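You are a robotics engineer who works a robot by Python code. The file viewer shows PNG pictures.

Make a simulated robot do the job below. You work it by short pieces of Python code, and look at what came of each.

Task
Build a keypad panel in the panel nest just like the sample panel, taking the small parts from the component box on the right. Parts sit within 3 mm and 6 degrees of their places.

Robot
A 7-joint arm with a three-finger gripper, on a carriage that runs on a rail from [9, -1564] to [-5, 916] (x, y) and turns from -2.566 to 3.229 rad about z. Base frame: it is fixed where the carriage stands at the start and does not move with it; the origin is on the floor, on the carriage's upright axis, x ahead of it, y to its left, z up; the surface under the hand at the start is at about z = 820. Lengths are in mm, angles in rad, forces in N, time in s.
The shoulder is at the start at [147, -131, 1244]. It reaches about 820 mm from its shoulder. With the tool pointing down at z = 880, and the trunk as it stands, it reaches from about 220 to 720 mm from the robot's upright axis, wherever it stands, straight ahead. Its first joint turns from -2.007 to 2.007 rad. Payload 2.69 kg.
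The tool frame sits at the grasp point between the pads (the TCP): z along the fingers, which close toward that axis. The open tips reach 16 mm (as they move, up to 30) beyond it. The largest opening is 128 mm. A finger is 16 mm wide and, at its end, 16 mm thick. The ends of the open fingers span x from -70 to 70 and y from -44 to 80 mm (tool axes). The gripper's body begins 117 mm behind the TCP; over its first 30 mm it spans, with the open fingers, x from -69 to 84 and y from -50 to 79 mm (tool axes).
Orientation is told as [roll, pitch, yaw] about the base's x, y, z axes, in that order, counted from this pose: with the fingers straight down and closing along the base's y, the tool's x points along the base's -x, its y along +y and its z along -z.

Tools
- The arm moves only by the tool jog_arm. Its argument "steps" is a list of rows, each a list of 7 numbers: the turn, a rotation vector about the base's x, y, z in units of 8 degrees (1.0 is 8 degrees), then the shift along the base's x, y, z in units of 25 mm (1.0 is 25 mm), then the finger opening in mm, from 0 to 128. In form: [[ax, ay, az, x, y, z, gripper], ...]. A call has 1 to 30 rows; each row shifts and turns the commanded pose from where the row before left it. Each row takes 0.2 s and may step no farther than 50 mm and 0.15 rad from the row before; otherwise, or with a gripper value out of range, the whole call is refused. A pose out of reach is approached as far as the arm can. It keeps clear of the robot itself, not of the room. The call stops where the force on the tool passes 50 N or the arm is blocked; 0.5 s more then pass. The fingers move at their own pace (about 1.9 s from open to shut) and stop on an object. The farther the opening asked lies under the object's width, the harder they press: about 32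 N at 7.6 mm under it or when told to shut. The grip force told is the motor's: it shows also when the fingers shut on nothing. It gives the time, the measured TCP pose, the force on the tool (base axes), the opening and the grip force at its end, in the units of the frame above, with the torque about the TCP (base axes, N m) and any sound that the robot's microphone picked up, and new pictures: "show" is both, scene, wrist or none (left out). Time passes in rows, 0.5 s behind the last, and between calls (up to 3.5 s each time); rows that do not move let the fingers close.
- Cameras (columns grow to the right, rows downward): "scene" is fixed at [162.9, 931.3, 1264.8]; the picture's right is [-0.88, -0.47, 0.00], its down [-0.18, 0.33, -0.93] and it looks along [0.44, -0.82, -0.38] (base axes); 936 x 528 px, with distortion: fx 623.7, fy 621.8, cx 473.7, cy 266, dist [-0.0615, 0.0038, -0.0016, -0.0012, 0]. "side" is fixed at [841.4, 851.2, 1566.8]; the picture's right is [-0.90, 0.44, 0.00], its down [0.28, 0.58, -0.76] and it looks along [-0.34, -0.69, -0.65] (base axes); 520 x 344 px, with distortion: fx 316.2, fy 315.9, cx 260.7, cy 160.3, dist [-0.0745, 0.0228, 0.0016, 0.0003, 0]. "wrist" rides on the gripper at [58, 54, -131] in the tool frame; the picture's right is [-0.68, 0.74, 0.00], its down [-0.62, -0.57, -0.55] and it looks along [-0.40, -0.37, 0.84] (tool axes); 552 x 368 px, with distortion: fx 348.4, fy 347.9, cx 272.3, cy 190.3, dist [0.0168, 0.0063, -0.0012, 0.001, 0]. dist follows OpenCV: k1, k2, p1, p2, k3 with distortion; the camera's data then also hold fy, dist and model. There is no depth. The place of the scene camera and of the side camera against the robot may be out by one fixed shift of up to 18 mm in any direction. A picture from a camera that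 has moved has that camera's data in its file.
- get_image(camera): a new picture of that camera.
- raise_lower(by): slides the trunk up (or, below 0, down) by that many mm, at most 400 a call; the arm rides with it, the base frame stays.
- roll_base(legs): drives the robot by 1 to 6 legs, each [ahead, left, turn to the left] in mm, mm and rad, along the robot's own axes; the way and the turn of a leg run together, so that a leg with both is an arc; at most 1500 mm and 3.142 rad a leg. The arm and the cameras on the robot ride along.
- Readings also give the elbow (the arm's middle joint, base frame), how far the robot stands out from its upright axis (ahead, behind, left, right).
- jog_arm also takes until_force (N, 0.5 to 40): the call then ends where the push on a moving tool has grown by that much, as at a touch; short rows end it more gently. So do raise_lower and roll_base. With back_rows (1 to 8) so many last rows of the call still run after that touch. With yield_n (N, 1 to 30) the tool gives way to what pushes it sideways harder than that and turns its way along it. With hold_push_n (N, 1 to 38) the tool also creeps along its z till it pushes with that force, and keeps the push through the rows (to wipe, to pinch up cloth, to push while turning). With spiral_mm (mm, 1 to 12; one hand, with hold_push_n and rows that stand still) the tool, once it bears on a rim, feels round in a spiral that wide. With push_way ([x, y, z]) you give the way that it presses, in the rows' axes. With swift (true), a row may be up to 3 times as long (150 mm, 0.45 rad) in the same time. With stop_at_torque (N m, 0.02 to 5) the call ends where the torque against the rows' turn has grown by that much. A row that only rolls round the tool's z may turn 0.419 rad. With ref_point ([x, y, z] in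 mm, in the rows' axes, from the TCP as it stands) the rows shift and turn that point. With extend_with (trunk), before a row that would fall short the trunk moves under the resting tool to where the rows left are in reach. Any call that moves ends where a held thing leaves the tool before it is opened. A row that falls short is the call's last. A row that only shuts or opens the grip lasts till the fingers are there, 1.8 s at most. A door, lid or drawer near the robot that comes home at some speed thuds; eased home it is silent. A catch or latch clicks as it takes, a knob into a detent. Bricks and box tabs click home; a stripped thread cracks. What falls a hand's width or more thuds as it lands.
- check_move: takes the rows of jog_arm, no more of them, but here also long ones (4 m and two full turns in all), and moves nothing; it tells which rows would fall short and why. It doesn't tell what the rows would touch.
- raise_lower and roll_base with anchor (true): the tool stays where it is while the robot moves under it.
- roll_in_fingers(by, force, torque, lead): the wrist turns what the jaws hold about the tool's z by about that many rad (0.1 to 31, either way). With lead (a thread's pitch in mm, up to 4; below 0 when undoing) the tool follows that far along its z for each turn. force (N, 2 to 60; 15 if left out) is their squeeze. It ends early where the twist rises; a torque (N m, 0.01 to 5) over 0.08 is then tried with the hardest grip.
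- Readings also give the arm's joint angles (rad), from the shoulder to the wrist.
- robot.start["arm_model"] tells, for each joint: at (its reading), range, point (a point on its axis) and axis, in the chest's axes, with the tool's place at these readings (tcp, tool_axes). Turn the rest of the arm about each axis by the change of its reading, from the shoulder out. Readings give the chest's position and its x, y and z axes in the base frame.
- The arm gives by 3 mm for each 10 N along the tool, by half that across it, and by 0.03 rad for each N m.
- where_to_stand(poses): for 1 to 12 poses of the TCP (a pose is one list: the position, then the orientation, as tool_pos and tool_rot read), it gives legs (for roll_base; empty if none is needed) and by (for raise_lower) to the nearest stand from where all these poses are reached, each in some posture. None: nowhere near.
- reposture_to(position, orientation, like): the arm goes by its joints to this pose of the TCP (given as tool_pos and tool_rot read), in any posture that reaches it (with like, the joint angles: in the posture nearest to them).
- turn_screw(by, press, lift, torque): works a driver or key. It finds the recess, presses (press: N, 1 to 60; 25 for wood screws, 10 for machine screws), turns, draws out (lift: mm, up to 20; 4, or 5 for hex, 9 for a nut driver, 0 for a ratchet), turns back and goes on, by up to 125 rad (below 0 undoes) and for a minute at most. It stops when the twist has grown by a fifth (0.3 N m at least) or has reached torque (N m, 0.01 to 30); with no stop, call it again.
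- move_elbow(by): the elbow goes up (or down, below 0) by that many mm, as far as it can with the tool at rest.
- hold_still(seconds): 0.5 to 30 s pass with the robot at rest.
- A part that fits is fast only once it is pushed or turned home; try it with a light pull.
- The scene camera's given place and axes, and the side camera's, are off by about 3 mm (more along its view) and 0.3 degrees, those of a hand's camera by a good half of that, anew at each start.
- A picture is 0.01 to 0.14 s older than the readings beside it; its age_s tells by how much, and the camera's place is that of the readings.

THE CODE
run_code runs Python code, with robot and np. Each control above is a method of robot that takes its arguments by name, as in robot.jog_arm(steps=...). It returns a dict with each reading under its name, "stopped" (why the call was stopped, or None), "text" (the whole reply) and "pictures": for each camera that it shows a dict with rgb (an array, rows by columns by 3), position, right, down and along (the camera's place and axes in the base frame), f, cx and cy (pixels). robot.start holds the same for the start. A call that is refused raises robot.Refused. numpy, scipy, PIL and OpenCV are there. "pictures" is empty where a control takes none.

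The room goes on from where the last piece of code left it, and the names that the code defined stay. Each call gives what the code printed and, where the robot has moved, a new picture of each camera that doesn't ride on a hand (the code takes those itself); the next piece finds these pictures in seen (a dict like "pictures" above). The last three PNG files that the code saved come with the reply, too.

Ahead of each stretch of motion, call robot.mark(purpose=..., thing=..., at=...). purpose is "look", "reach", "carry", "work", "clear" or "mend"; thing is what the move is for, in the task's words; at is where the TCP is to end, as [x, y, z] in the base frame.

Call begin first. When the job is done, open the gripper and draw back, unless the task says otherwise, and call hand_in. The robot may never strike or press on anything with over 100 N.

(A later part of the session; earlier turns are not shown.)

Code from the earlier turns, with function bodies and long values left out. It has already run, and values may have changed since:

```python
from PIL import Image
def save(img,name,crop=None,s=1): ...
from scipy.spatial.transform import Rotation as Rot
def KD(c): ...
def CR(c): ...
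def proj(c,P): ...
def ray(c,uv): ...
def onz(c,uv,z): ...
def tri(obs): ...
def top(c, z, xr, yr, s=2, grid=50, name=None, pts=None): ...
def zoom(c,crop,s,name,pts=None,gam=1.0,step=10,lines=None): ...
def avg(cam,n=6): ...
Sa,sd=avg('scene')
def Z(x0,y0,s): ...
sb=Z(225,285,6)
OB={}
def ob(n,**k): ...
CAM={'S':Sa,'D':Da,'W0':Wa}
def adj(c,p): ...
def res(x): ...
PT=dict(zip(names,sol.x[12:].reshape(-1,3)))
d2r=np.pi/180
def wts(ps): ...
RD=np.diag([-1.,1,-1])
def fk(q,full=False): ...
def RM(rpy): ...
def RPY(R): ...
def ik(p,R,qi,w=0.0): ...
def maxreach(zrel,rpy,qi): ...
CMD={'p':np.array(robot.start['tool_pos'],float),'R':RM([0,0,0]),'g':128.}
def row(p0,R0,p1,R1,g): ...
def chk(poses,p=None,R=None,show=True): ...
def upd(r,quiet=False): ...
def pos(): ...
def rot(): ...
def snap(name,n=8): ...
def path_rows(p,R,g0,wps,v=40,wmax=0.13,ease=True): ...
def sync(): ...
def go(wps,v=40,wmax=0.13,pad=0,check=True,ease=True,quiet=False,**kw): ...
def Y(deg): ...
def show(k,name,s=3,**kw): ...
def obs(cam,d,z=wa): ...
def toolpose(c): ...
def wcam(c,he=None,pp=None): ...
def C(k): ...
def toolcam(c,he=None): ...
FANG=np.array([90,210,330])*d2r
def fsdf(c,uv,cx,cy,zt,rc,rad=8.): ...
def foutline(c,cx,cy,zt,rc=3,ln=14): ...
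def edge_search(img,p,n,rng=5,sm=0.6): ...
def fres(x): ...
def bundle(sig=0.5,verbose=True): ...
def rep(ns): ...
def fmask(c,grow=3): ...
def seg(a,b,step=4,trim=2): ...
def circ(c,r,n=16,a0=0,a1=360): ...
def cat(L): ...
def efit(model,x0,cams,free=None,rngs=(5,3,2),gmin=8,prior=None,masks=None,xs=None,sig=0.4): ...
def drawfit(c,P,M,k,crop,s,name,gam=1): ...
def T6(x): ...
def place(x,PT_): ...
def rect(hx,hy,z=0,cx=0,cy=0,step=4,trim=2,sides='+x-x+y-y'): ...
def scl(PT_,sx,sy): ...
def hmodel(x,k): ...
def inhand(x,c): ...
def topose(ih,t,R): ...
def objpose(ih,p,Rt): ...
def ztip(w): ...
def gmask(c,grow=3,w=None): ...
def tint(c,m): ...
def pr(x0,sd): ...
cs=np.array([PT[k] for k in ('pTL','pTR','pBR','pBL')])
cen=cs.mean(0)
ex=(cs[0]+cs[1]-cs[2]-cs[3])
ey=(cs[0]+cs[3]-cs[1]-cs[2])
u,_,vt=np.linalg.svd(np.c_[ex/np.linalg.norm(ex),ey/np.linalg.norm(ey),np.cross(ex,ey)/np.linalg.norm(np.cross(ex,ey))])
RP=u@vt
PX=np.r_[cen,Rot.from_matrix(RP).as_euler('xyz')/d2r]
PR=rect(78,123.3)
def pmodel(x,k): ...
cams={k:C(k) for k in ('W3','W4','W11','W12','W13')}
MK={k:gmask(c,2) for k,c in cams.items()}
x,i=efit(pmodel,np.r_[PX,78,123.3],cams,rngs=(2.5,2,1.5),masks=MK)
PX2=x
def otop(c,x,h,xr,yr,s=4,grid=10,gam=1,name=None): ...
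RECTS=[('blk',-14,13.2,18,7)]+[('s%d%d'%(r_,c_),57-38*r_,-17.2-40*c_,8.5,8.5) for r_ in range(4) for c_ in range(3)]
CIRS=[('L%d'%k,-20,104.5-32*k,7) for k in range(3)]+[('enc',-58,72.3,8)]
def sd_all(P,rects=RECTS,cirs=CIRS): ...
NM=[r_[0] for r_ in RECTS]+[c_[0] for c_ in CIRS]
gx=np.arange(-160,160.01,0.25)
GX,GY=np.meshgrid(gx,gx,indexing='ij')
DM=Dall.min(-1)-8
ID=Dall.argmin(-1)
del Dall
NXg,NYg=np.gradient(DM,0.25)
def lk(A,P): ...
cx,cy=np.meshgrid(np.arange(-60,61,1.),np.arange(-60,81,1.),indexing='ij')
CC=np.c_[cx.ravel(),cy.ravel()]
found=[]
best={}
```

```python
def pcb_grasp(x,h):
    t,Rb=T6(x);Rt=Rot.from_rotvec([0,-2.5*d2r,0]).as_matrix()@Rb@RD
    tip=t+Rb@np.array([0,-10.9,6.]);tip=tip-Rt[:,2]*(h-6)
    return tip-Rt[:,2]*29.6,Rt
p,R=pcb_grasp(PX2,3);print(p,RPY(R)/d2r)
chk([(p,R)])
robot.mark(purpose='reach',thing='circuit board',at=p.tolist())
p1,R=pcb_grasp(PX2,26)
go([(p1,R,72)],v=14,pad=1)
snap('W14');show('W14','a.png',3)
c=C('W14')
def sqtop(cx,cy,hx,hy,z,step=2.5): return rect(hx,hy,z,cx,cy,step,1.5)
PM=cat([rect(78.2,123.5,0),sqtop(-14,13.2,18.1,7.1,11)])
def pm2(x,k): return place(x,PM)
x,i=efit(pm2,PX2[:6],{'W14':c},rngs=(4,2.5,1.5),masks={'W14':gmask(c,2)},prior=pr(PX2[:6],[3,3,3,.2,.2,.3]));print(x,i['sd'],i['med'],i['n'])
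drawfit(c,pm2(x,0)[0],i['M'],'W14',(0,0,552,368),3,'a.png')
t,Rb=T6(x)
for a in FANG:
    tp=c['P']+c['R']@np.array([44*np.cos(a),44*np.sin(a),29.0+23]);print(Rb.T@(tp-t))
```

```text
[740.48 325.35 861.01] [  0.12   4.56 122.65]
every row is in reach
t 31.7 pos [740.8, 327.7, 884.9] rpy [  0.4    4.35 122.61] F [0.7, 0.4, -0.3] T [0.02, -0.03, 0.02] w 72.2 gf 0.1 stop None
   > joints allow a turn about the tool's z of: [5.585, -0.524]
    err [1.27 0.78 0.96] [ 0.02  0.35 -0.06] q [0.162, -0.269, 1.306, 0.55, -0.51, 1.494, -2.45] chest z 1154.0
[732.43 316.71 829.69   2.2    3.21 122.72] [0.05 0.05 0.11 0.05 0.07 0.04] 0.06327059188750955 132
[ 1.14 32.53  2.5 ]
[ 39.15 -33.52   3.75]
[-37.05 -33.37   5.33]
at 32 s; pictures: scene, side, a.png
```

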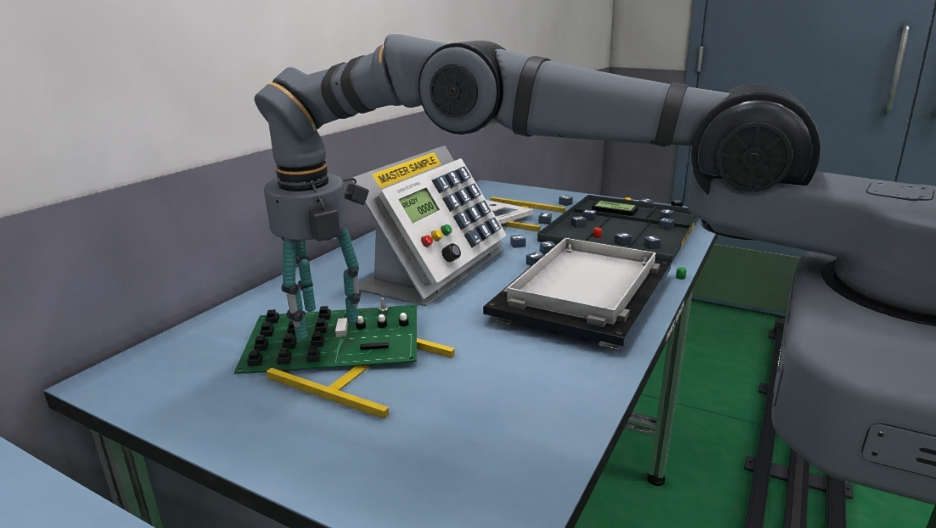

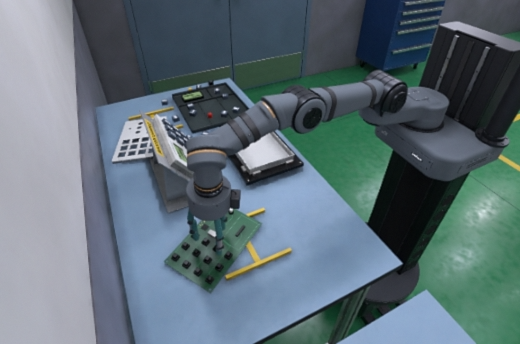

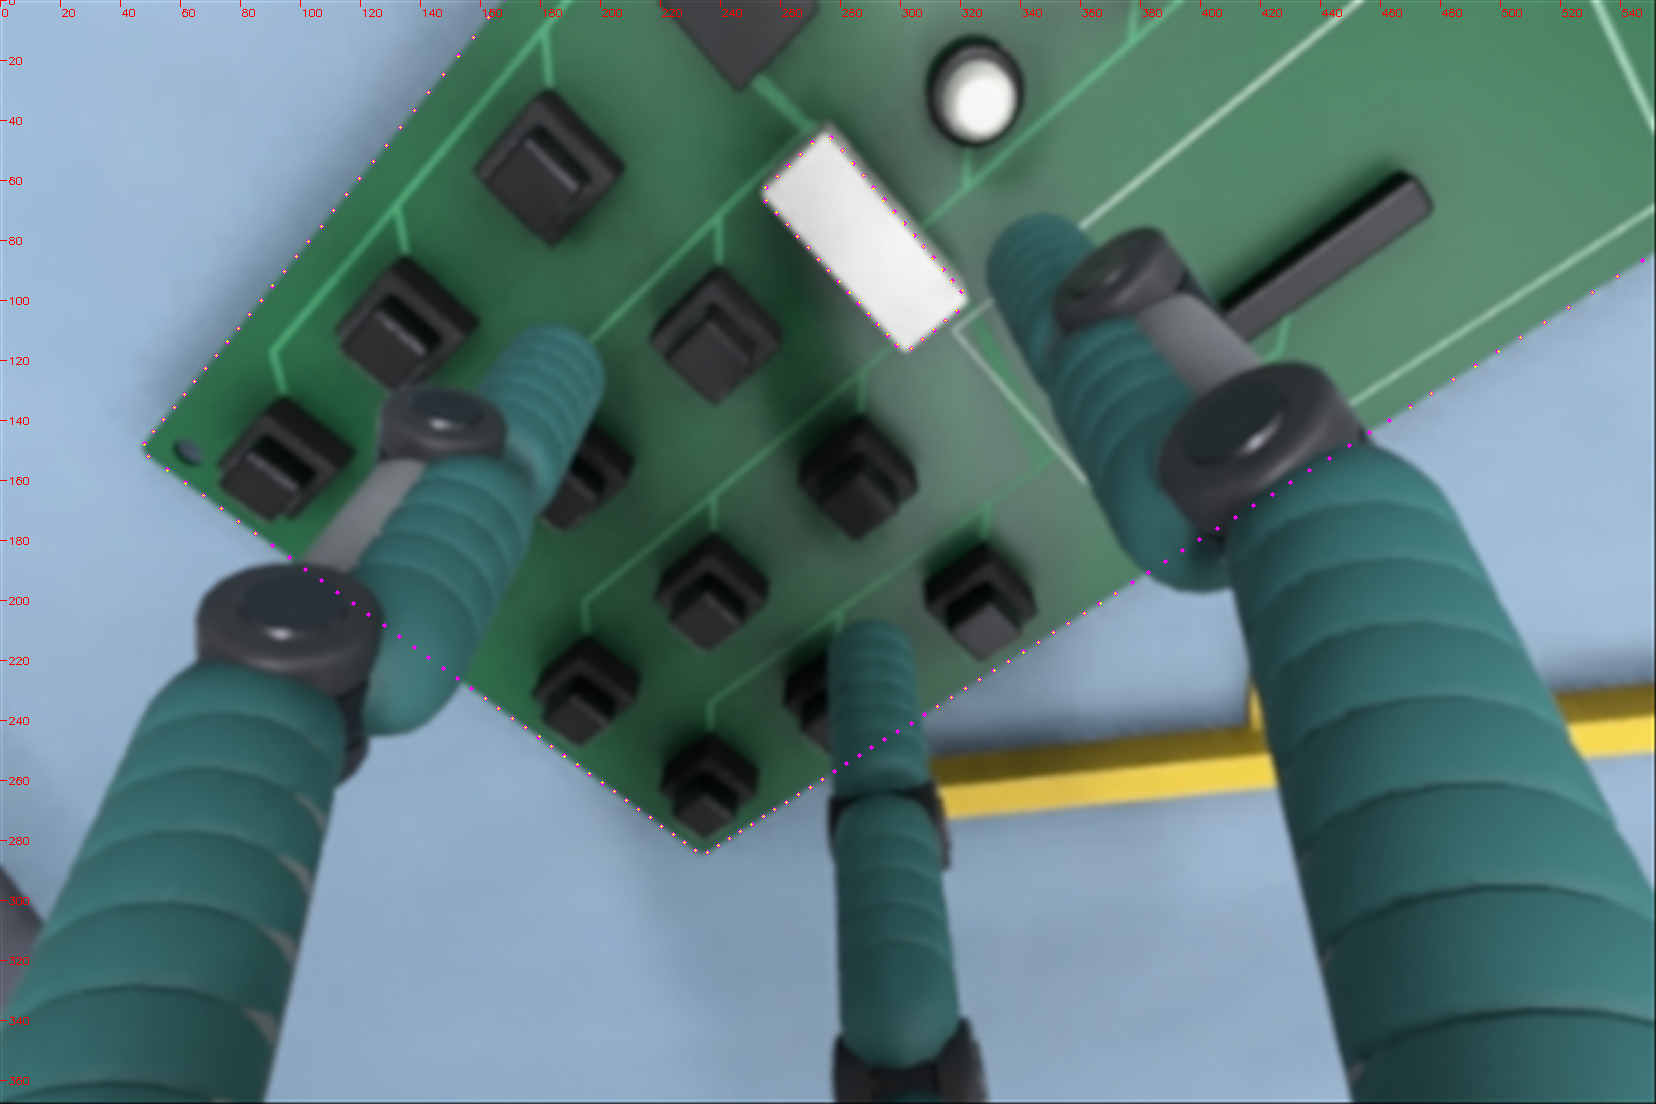

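```python
p2=CMD['p']+Rb@np.array([-1.1,0.55,0])+c['R'][:,2]*23
go([(p2,None,72)],v=7,until_force=6)
snap('W15');c=C('W15')
x,i=efit(pm2,x,{'W15':c},rngs=(4,2.5,1.5),masks={'W15':gmask(c,2)},prior=pr(x,[3,3,3,.2,.2,.3]));print(x,i['sd'],i['med'],i['n'])
t,Rb=T6(x)
tips=np.array([Rb.T@(c['P']+c['R']@np.array([39.14*np.cos(a),39.14*np.sin(a),29.7])-t) for a in FANG]);print(tips,tips.mean(0))
drawfit(c,pm2(x,0)[0],i['M'],'W15',(0,0,552,368),2.5,'a.png');
```

```text
t 33.3 pos [739.6, 323.3, 860.6] rpy [  0.4    4.35 122.73] F [1.4, 0.4, 0.7] T [0.02, 0.02, 0.01] w 72.2 gf 0.2 stop None
   > joints allow a turn about the tool's z of: [5.585, -0.524]
    err [-0.87 -0.82 -0.49] [0.02 0.35 0.05] q [0.187, -0.291, 1.36, 0.52, -0.497, 1.463, -2.44] chest z 1151.7
[731.17 316.19 829.11   2.15   3.21 122.75] [0.06 0.05 0.1  0.04 0.07 0.03] 0.09271699265444852 130
[[ -0.62  28.94   1.43]
 [ 33.26 -29.77   2.57]
 [-34.52 -29.71   3.94]] [ -0.63 -10.18   2.64]
at 33 s; pictures: scene, side, a.png
```

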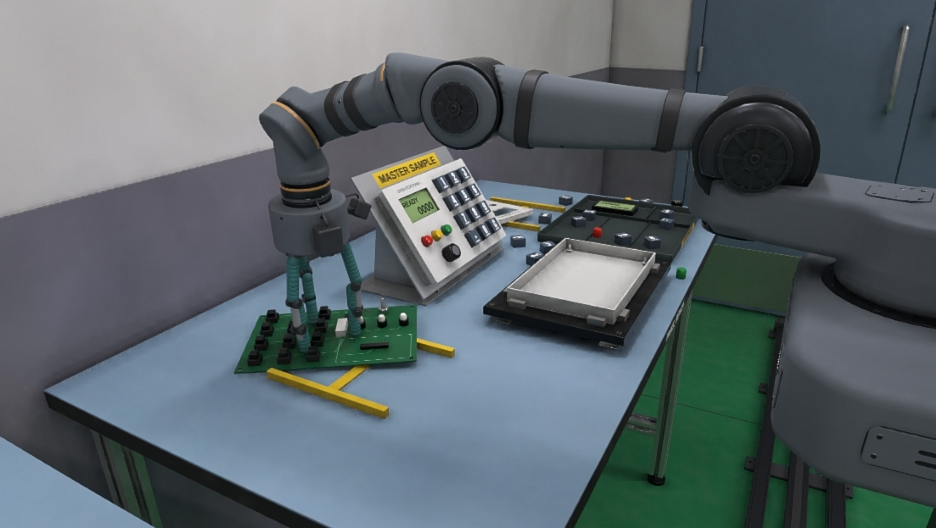

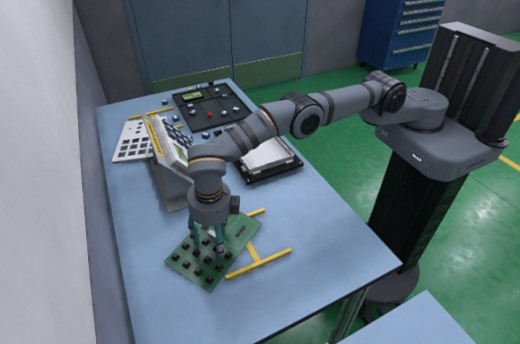

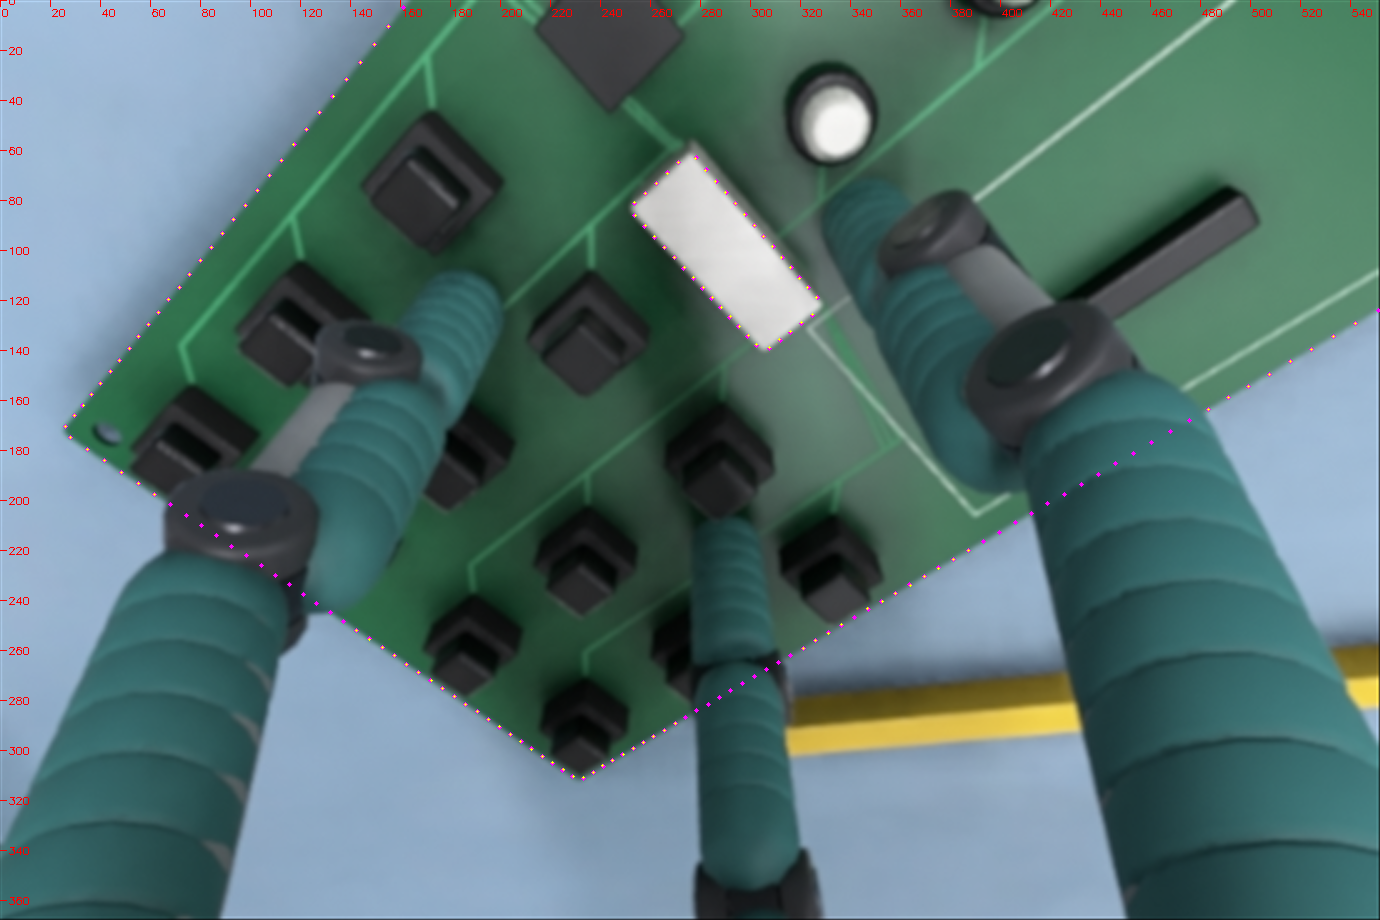

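```python
go([(CMD['p'],None,53)],pad=1,check=False)
snap('W16');c=C('W16')
x,i=efit(pm2,x,{'W16':c},rngs=(6,3,1.5),masks={'W16':gmask(c,2)},prior=pr(x,[3,3,3,2,2,2]));print(x,i['sd'],i['med'],i['n'])
t,Rb=T6(x);r_=c['w']/2+8
tips=np.array([Rb.T@(c['P']+c['R']@np.array([r_*np.cos(a),r_*np.sin(a),29.7])-t) for a in FANG]);print(tips,tips.mean(0))
drawfit(c,pm2(x,0)[0],i['M'],'W16',(0,0,552,368),2.5,'a.png');
```

```text
t 34.3 pos [738.8, 324.6, 862.2] rpy [  0.4    4.35 122.73] F [0.6, 0.4, 0.6] T [-0.03, 0.04, -0.01] w 62.6 gf 27.3 stop None
   > mean force: [0.16, 0.26, 0.57]
   > joints allow a turn about the tool's z of: [5.585, -0.524]
    err [-1.67  0.48  1.11] [0.02 0.35 0.05] q [0.187, -0.293, 1.358, 0.524, -0.497, 1.463, -2.436] chest z 1151.7
[730.31 316.16 828.99   2.14   3.27 122.36] [0.06 0.05 0.09 0.04 0.06 0.03] 0.05681674422204156 128
[[  0.05  28.04   1.69]
 [ 34.42 -30.7    2.83]
 [-33.64 -31.06   4.15]] [  0.28 -11.24   2.89]
at 34 s; pictures: scene, side, a.png
```

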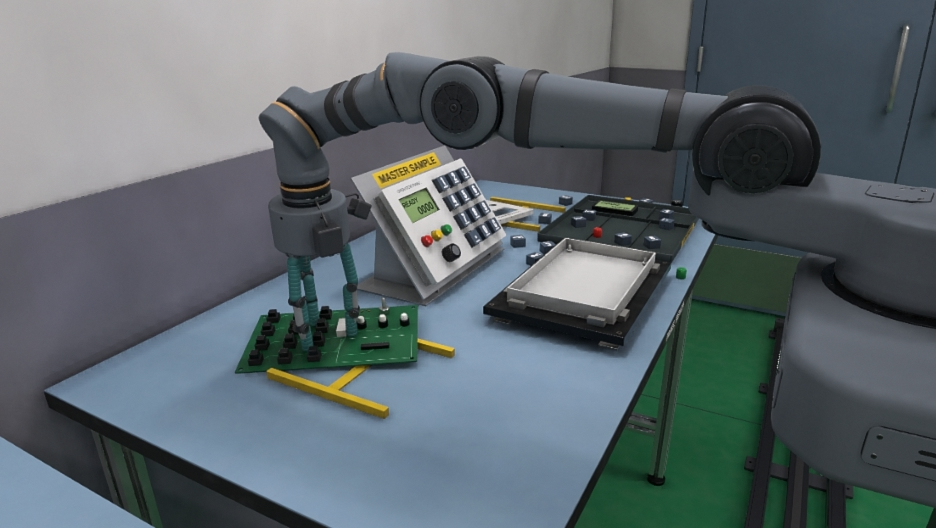

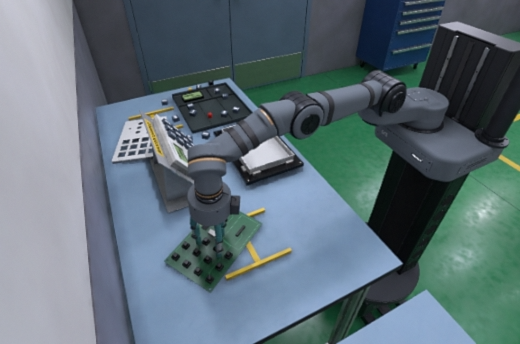

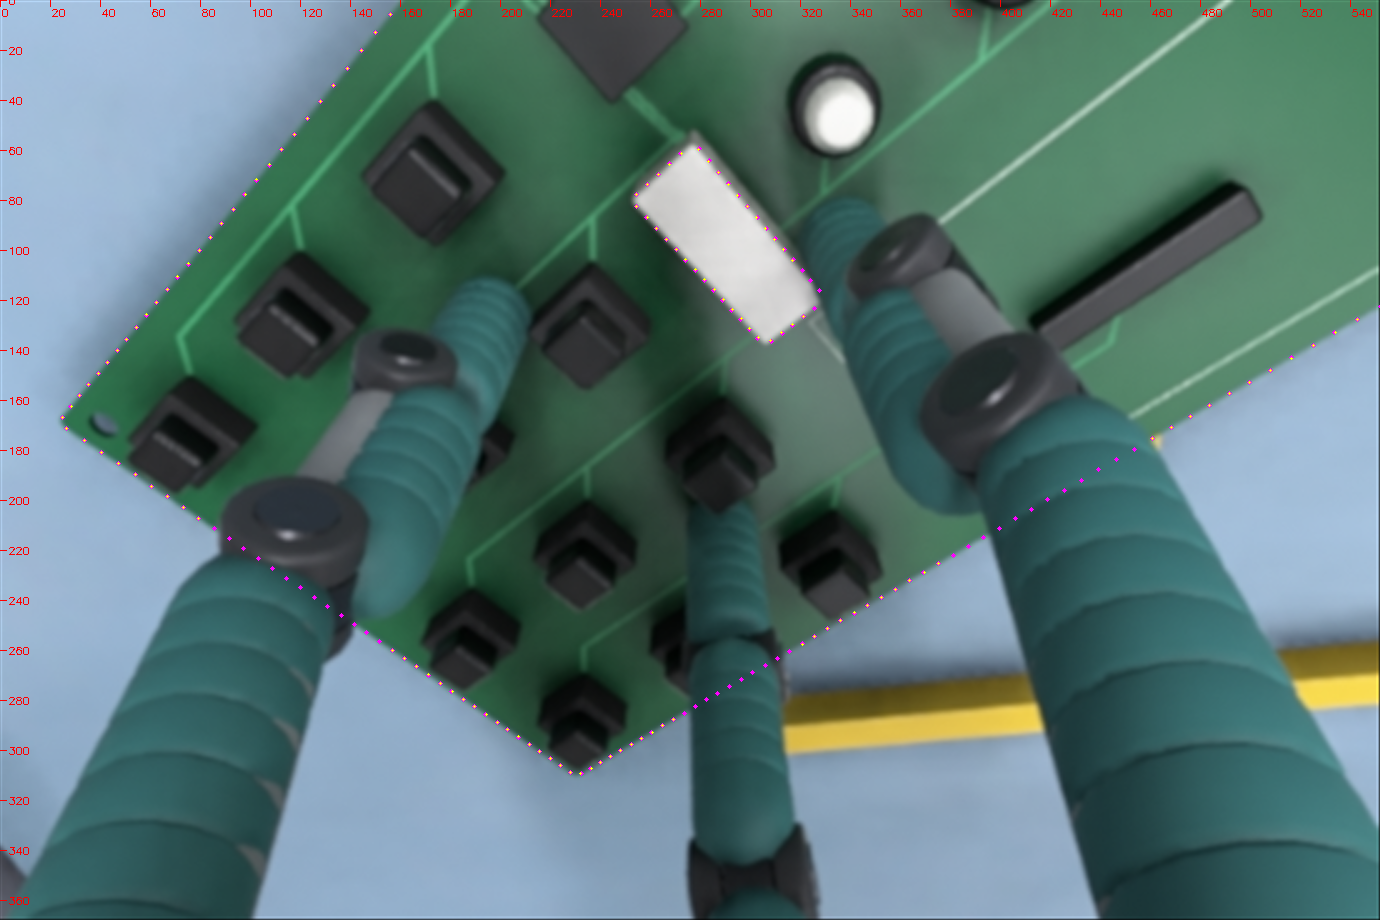

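```python
IH=inhand(x,c);print(IH[0])
robot.mark(purpose='carry',thing='circuit board',at=[457,-13,891])
go([(CMD['p']+[-2,1,18],None,53),(CMD['p']+[-25,3,55],None,53)],v=12,pad=2)
snap('W17');c=C('W17');x0=objpose(IH,c['P'],c['R'])
x,i=efit(pm2,x0,{'W17':c},rngs=(6,3,1.5),masks={'W17':gmask(c,2)},prior=pr(x0,[3,3,3,2,2,2]));print(x-x0,i['sd'],i['med'],i['n'])
IH=inhand(x,c);print(IH[0],Rot.from_matrix(RD@IH[1]).as_euler('xyz')/d2r)
drawfit(c,pm2(x,0)[0],i['M'],'W17',(0,0,552,368),2,'a.png');
# housing pose in the nest
cams={k:C(k) for k in ('W11',)}
x,i=efit(hmodel,[457.5,-1.2,873,0,0,0.3,85,130],cams,free=[0,1,2,5],rngs=(3,2,1.5),masks={k:gmask(CAM[k],2) for k in cams});print(x,i['sd'],i['med'],i['n'])
drawfit(cams['W11'],hmodel(x,0)[0],i['M'],'W11',(0,0,552,368),3,'b.png');
for n in ('pinA','pinB','pinC'): print(n,onz(C('W11'),OB[n]['W11'],866.2))
```

```text
[ 0.16 11.32 32.25]
t 36.2 pos [715.7, 325.5, 917.3] rpy [  0.4    4.24 122.73] F [0.0, -0.2, -2.0] T [-0.02, -0.02, 0.01] w 62.6 gf 27.5 stop None
   > mean force: [0.39, -0.49, -1.46]
   > joints allow a turn about the tool's z of: [5.585, -0.524]
    err [ 0.23 -1.62  1.21] [0.12 0.41 0.05] q [0.353, -0.517, 1.136, 0.778, -0.485, 1.426, -2.365] chest z 1151.6
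[ 0.    0.03 -0.04  0.    0.02  0.  ] [0.05 0.05 0.09 0.04 0.06 0.03] 0.04895817510567821 128
[ 0.14 11.31 32.29] [ 1.76 -1.09 -0.33]
[456.88  -2.29 873.61   0.     0.     0.2   85.   130.  ] [0.07 0.16 0.15 0.04] 0.10570025268162048 87
pinA [ 528.73 -117.17  866.2 ]
pinB [526.86 113.44 866.2 ]
pinC [385.16 113.23 866.2 ]
at 36 s; pictures: scene, side, a.png, b.png
```

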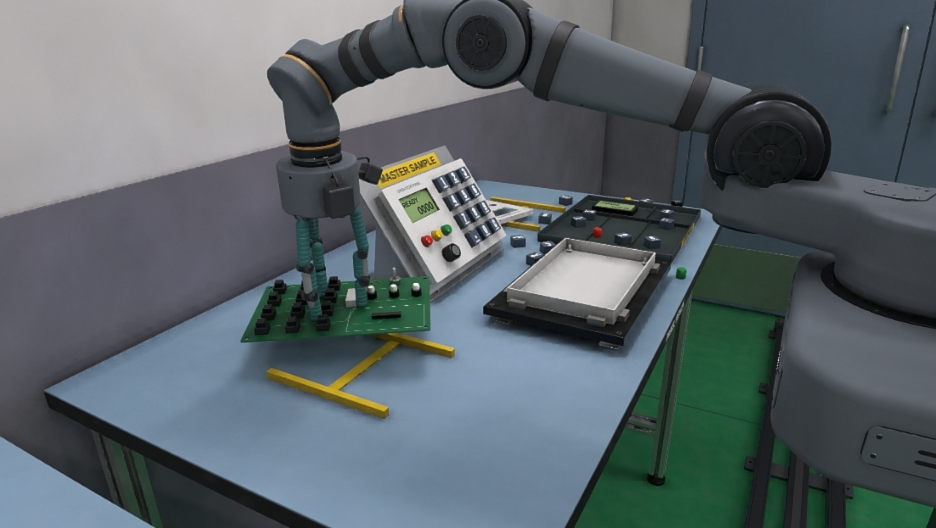

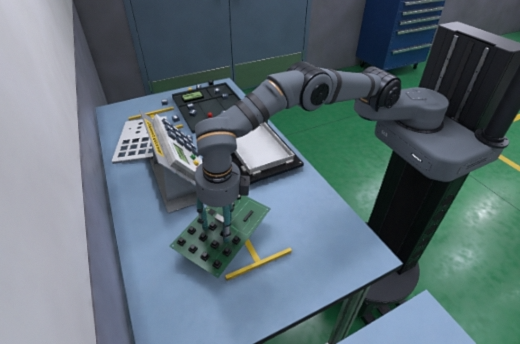

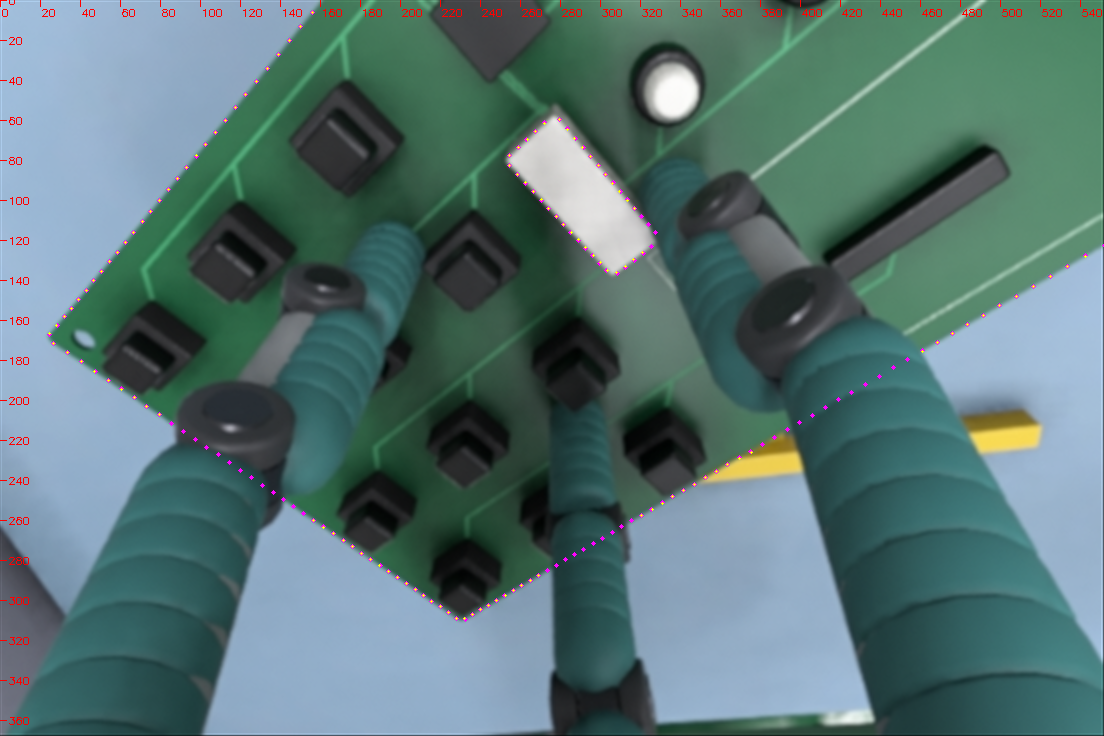

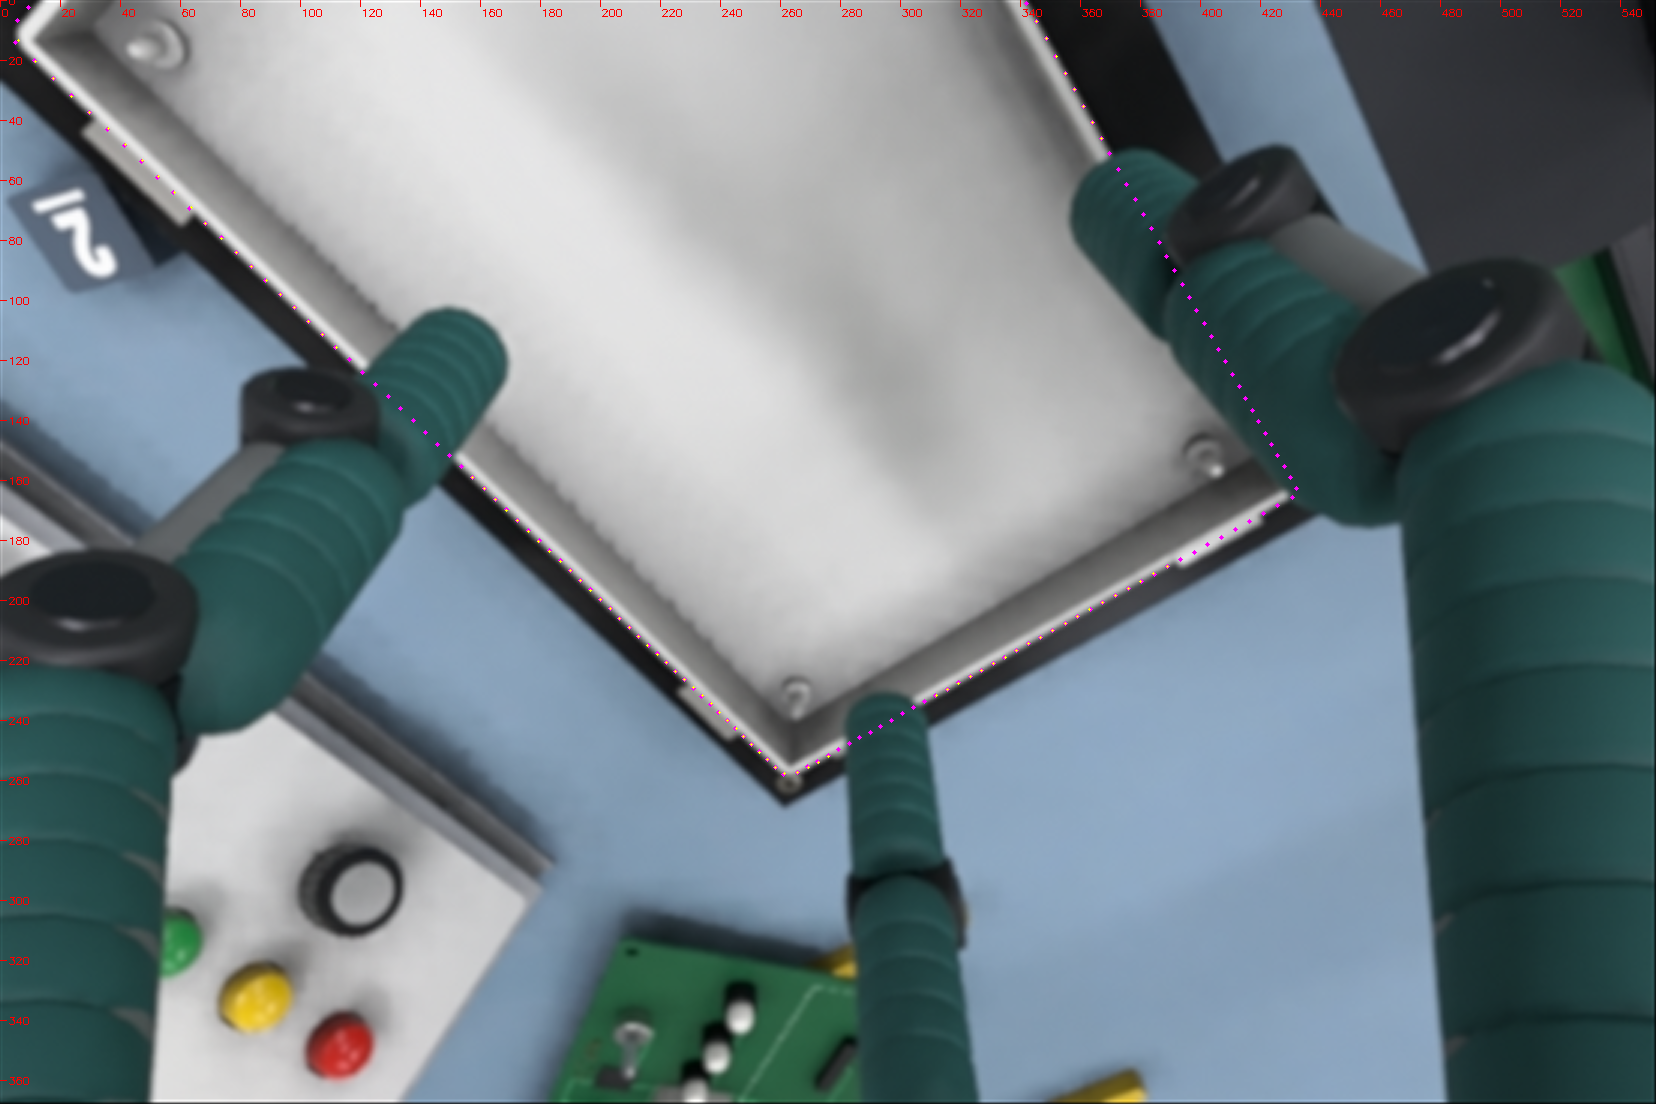

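```python
HN=np.array([456.9,-2.2,873.4,0,0,0.27])
def Rz(d): return Rot.from_euler('z',d,degrees=True).as_matrix()
def objwp(ih,x,y,z,yaw,g): 
    p,R=topose(ih,[x,y,z],Rz(yaw));return (p,R,g)
wps=[objwp(IH,580,300,905,90,53),objwp(IH,480,180,910,42,53),objwp(IH,457,30,905,4,53),objwp(IH,456.9,-2.2,886,0.27,53)]
# clearance of the board's corners from the sample (y<155, x>650)
rows,_,_,_=path_rows(CMD['p'],CMD['R'],53,wps,34,0.12);p=CMD['p'].copy();R=CMD['R'].copy();mn=1e9
for rw in rows:
    p=p+np.array(rw[3:6])*25;R=Rot.from_rotvec(np.array(rw[:3])*8*d2r).as_matrix()@R
    P=place(objpose(IH,p,R),PR)[0];mn=min(mn,np.hypot(np.maximum(650-P[:,0],0),np.maximum(P[:,1]-155,0)).min())
print(len(rows),mn)
assert mn>20
go(wps,v=34,wmax=0.12,pad=1)
snap('W18');c=C('W18');CAM['S18'],_=avg('scene',2);x0=objpose(IH,c['P'],c['R'])
x,i=efit(pm2,x0,{'W18':c},rngs=(3,2,1.5),masks={'W18':gmask(c,2)},prior=pr(x0,[3,3,3,2,2,2]));print(x,x-x0,i['sd'],i['med'],i['n'])
drawfit(c,np.vstack([pm2(x,0)[0],hmodel(np.r_[HN,85,130],0)[0]]),i['M'],'W18',(0,0,552,368),3,'a.png');
zoom(CAM['S18'],(470,200,700,360),6,'b.png',gam=0.8);
```

```text
20 12.15036246997503
Traceback (most recent call last):
  File "code35", line 13, in <module>
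    assert mn>20
           ^^^^^
AssertionError
at 36 s; pictures: none, as the robot has not moved
```

```python
wps=[objwp(IH,600,315,903,112,53),objwp(IH,485,215,910,62,53),objwp(IH,457,35,905,5,53),objwp(IH,456.9,-2.2,886,0.27,53)]
def sweep(wps,ih,pts,v,wmax):
    rows,_,_,_=path_rows(CMD['p'],CMD['R'],CMD['g'],wps,v,wmax);p=CMD['p'].copy();R=CMD['R'].copy();out=[]
    for rw in rows:
        p=p+np.array(rw[3:6])*25;R=Rot.from_rotvec(np.array(rw[:3])*8*d2r).as_matrix()@R
        out.append(place(objpose(ih,p,R),pts)[0])
    return out
d=[np.hypot(np.maximum(650-P[:,0],0),np.maximum(P[:,1]-155,0)).min() for P in sweep(wps,IH,PR,34,0.12)];print(np.round(d))
assert min(d)>20
go(wps,v=34,wmax=0.12,pad=1)
snap('W18');c=C('W18');CAM['S18'],_=avg('scene',2);x0=objpose(IH,c['P'],c['R'])
x,i=efit(pm2,x0,{'W18':c},rngs=(3,2,1.5),masks={'W18':gmask(c,2)},prior=pr(x0,[3,3,3,2,2,2]));print(x,x-x0,i['sd'],i['med'],i['n'])
drawfit(c,np.vstack([pm2(x,0)[0],hmodel(np.r_[HN,85,130],0)[0]]),i['M'],'W18',(0,0,552,368),3,'a.png');
zoom(CAM['S18'],(470,200,700,360),6,'b.png',gam=0.8);
```

```text
[ 42.  62.  79.  88.  78.  61.  39.  13.  25.  41.  49.  41.  28.  35.  43.  53.  65.  78.  93. 107. 112. 115.]
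Traceback (most recent call last):
  File "code36", line 10, in <module>
    assert min(d)>20
           ^^^^^^^^^
AssertionError
at 36 s; pictures: none, as the robot has not moved
```

```python
wps=[objwp(IH,600,315,903,110,53),objwp(IH,495,270,910,78,53),objwp(IH,460,160,910,40,53),objwp(IH,457,30,903,4,53),objwp(IH,456.9,-2.2,886,0.27,53)]
d=[np.hypot(np.maximum(650-P[:,0],0),np.maximum(P[:,1]-155,0)).min() for P in sweep(wps,IH,PR,34,0.12)];print(np.round(d))
assert min(d)>20
go(wps,v=34,wmax=0.12,pad=1)
snap('W18');c=C('W18');CAM['S18'],_=avg('scene',2);x0=objpose(IH,c['P'],c['R'])
x,i=efit(pm2,x0,{'W18':c},rngs=(3,2,1.5),masks={'W18':gmask(c,2)},prior=pr(x0,[3,3,3,2,2,2]));print(x,x-x0,i['sd'],i['med'],i['n'])
drawfit(c,np.vstack([pm2(x,0)[0],hmodel(np.r_[HN,85,130],0)[0]]),i['M'],'W18',(0,0,552,368),3,'a.png');
zoom(CAM['S18'],(470,200,700,360),6,'b.png',gam=0.8);
```

```text
[ 42.  63.  79.  89.  84.  71.  50.  41.  56.  61.  60.  51.  40.  48.  56.  63.  72.  83.  95. 108. 112. 115.]
t 41.3 pos [457.9, -11.4, 917.4] rpy [-1.66  0.74  0.52] F [0.7, 0.7, -1.8] T [-0.02, 0.01, -0.05] w 62.6 gf 27.7 stop None
   > joints allow a turn about the tool's z of: [3.665, -2.269]
    err [ 0.14  1.1  -1.21] [ 0.1  -0.35 -0.05] q [1.445, -1.038, 0.78, 1.553, -0.293, 0.946, -0.642] chest z 1154.1
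[457.3   -1.16 886.15   0.32  -0.45   0.32] [-0.25  0.19  0.65  0.2  -0.14  0.12] [0.06 0.06 0.11 0.05 0.07 0.05] 0.15665695803092333 128
at 41 s; pictures: scene, side, a.png, b.png
```

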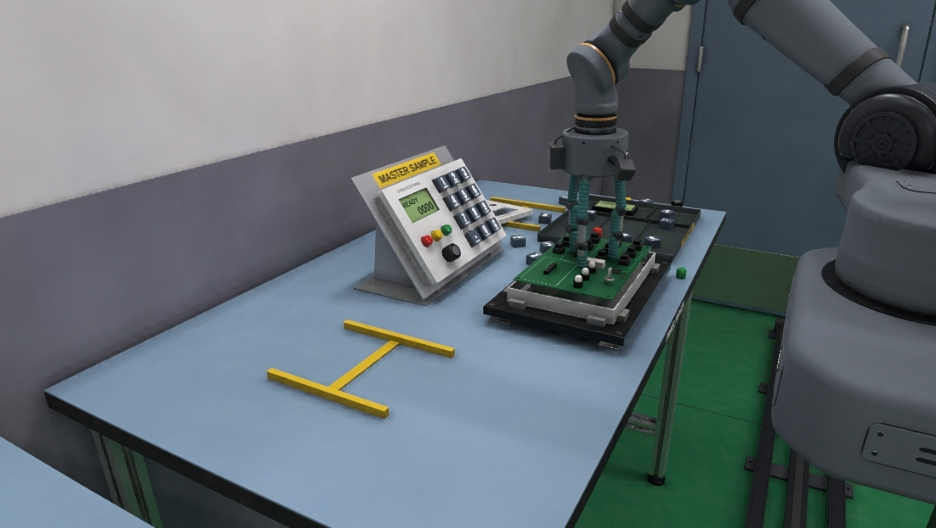

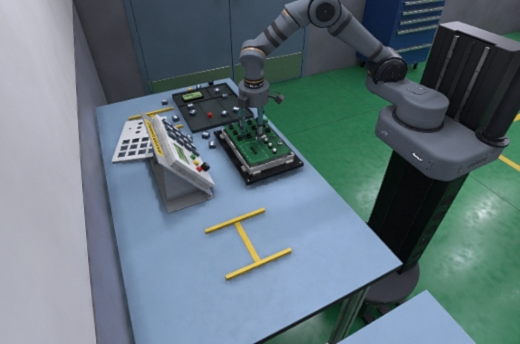

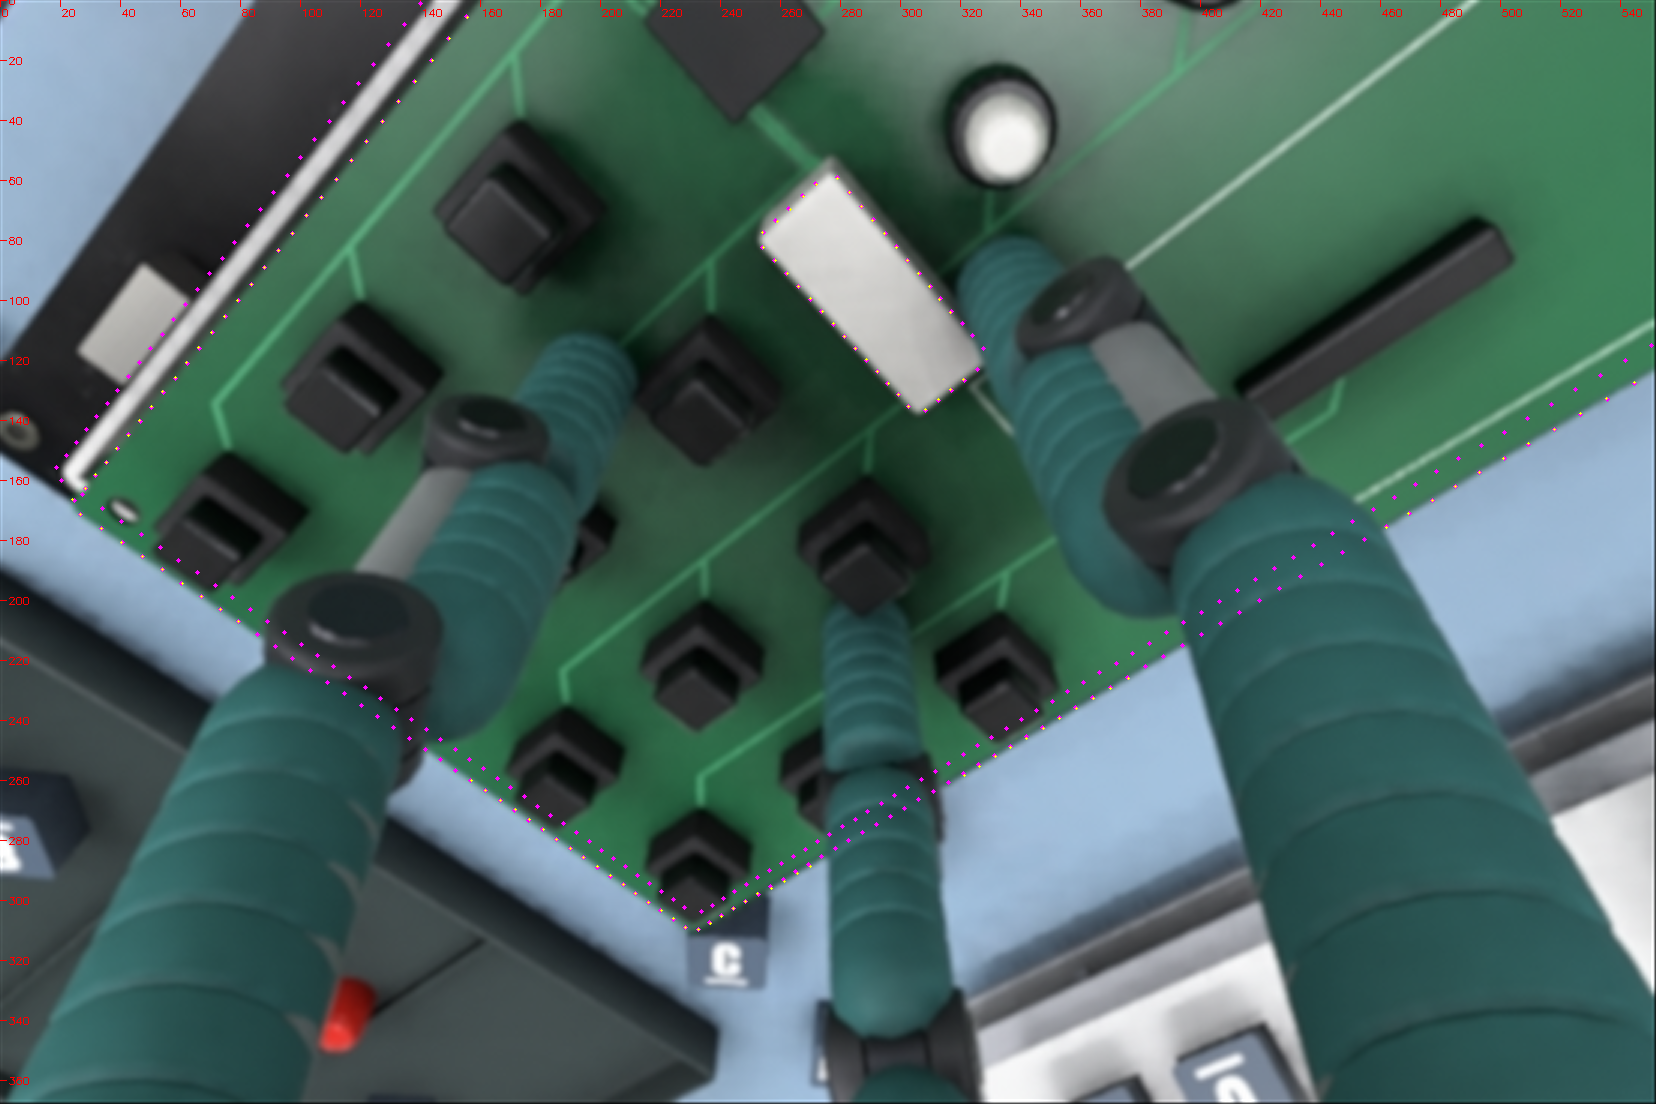

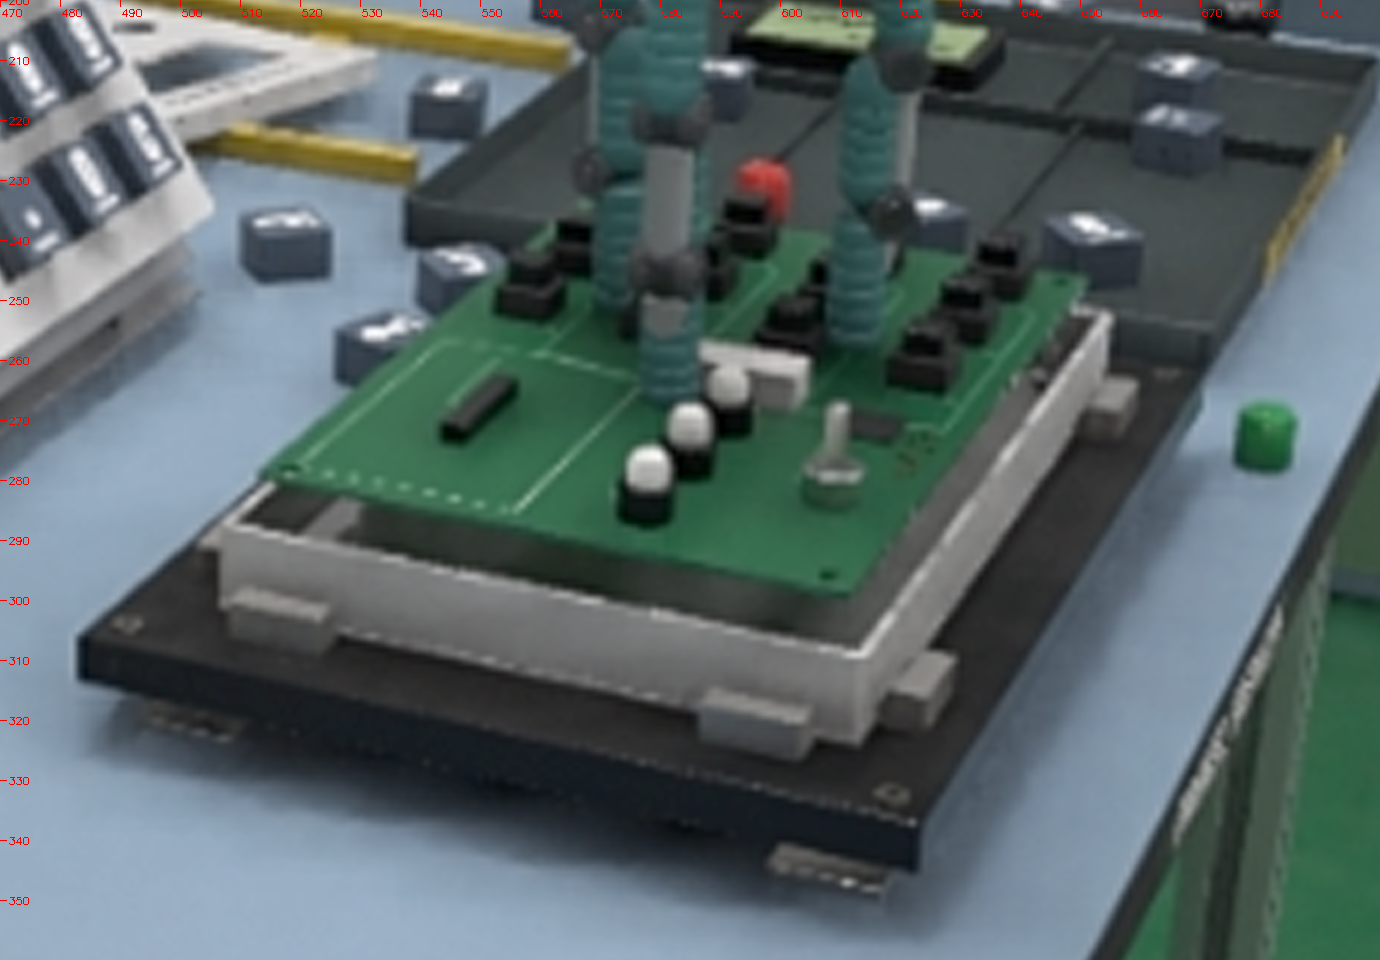

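```python
def corr(xcur,xdes,ref=None):
    """move the commanded tool so that an object at pose xcur ends at xdes"""
    t0,R0=T6(xcur);t1,R1=T6(xdes);dR=R1@R0.T
    return t1+dR@(CMD['p']-t0),dR@CMD['R']
xc=x0.copy()
p,R=corr(xc,[457.8,-2.0,871,0,0,0.27])
go([(p,R,53)],v=5,until_force=4)
snap('W19');c=C('W19');x0=objpose(IH,c['P'],c['R']);print('board by grip',x0)
mk=gmask(c,1)
x,i=efit(hmodel,np.r_[HN+[1,0,0,0,0,0],85,130],{'W19':c},free=[0,1,2,5],rngs=(3,2,1.5),masks={'W19':mk});print('housing',x,i['sd'],i['med'],i['n'])
drawfit(c,np.vstack([pm2(x0,0)[0],hmodel(x,0)[0]]),i['M'],'W19',(0,0,552,368),3,'a.png');
```

```text
t 42.6 pos [458.9, -13.0, 903.9] rpy [-1.66  0.86  0.52] F [-0.2, -0.7, -2.0] T [-0.03, -0.02, 0.0] w 62.6 gf 27.5 stop None
   > joints allow a turn about the tool's z of: [3.665, -2.269]
    err [ 0.69  0.09 -0.23] [ 0.22 -0.55 -0.12] q [1.447, -1.038, 0.813, 1.553, -0.283, 0.906, -0.63] chest z 1154.1
board by grip [457.66  -2.2  871.84   0.14  -0.2    0.23]
housing [457.28  -2.02 873.76   0.     0.     0.32  85.   130.  ] [0.05 0.12 0.08 0.05] 0.1297322352214559 90
at 43 s; pictures: scene, side, a.png
```

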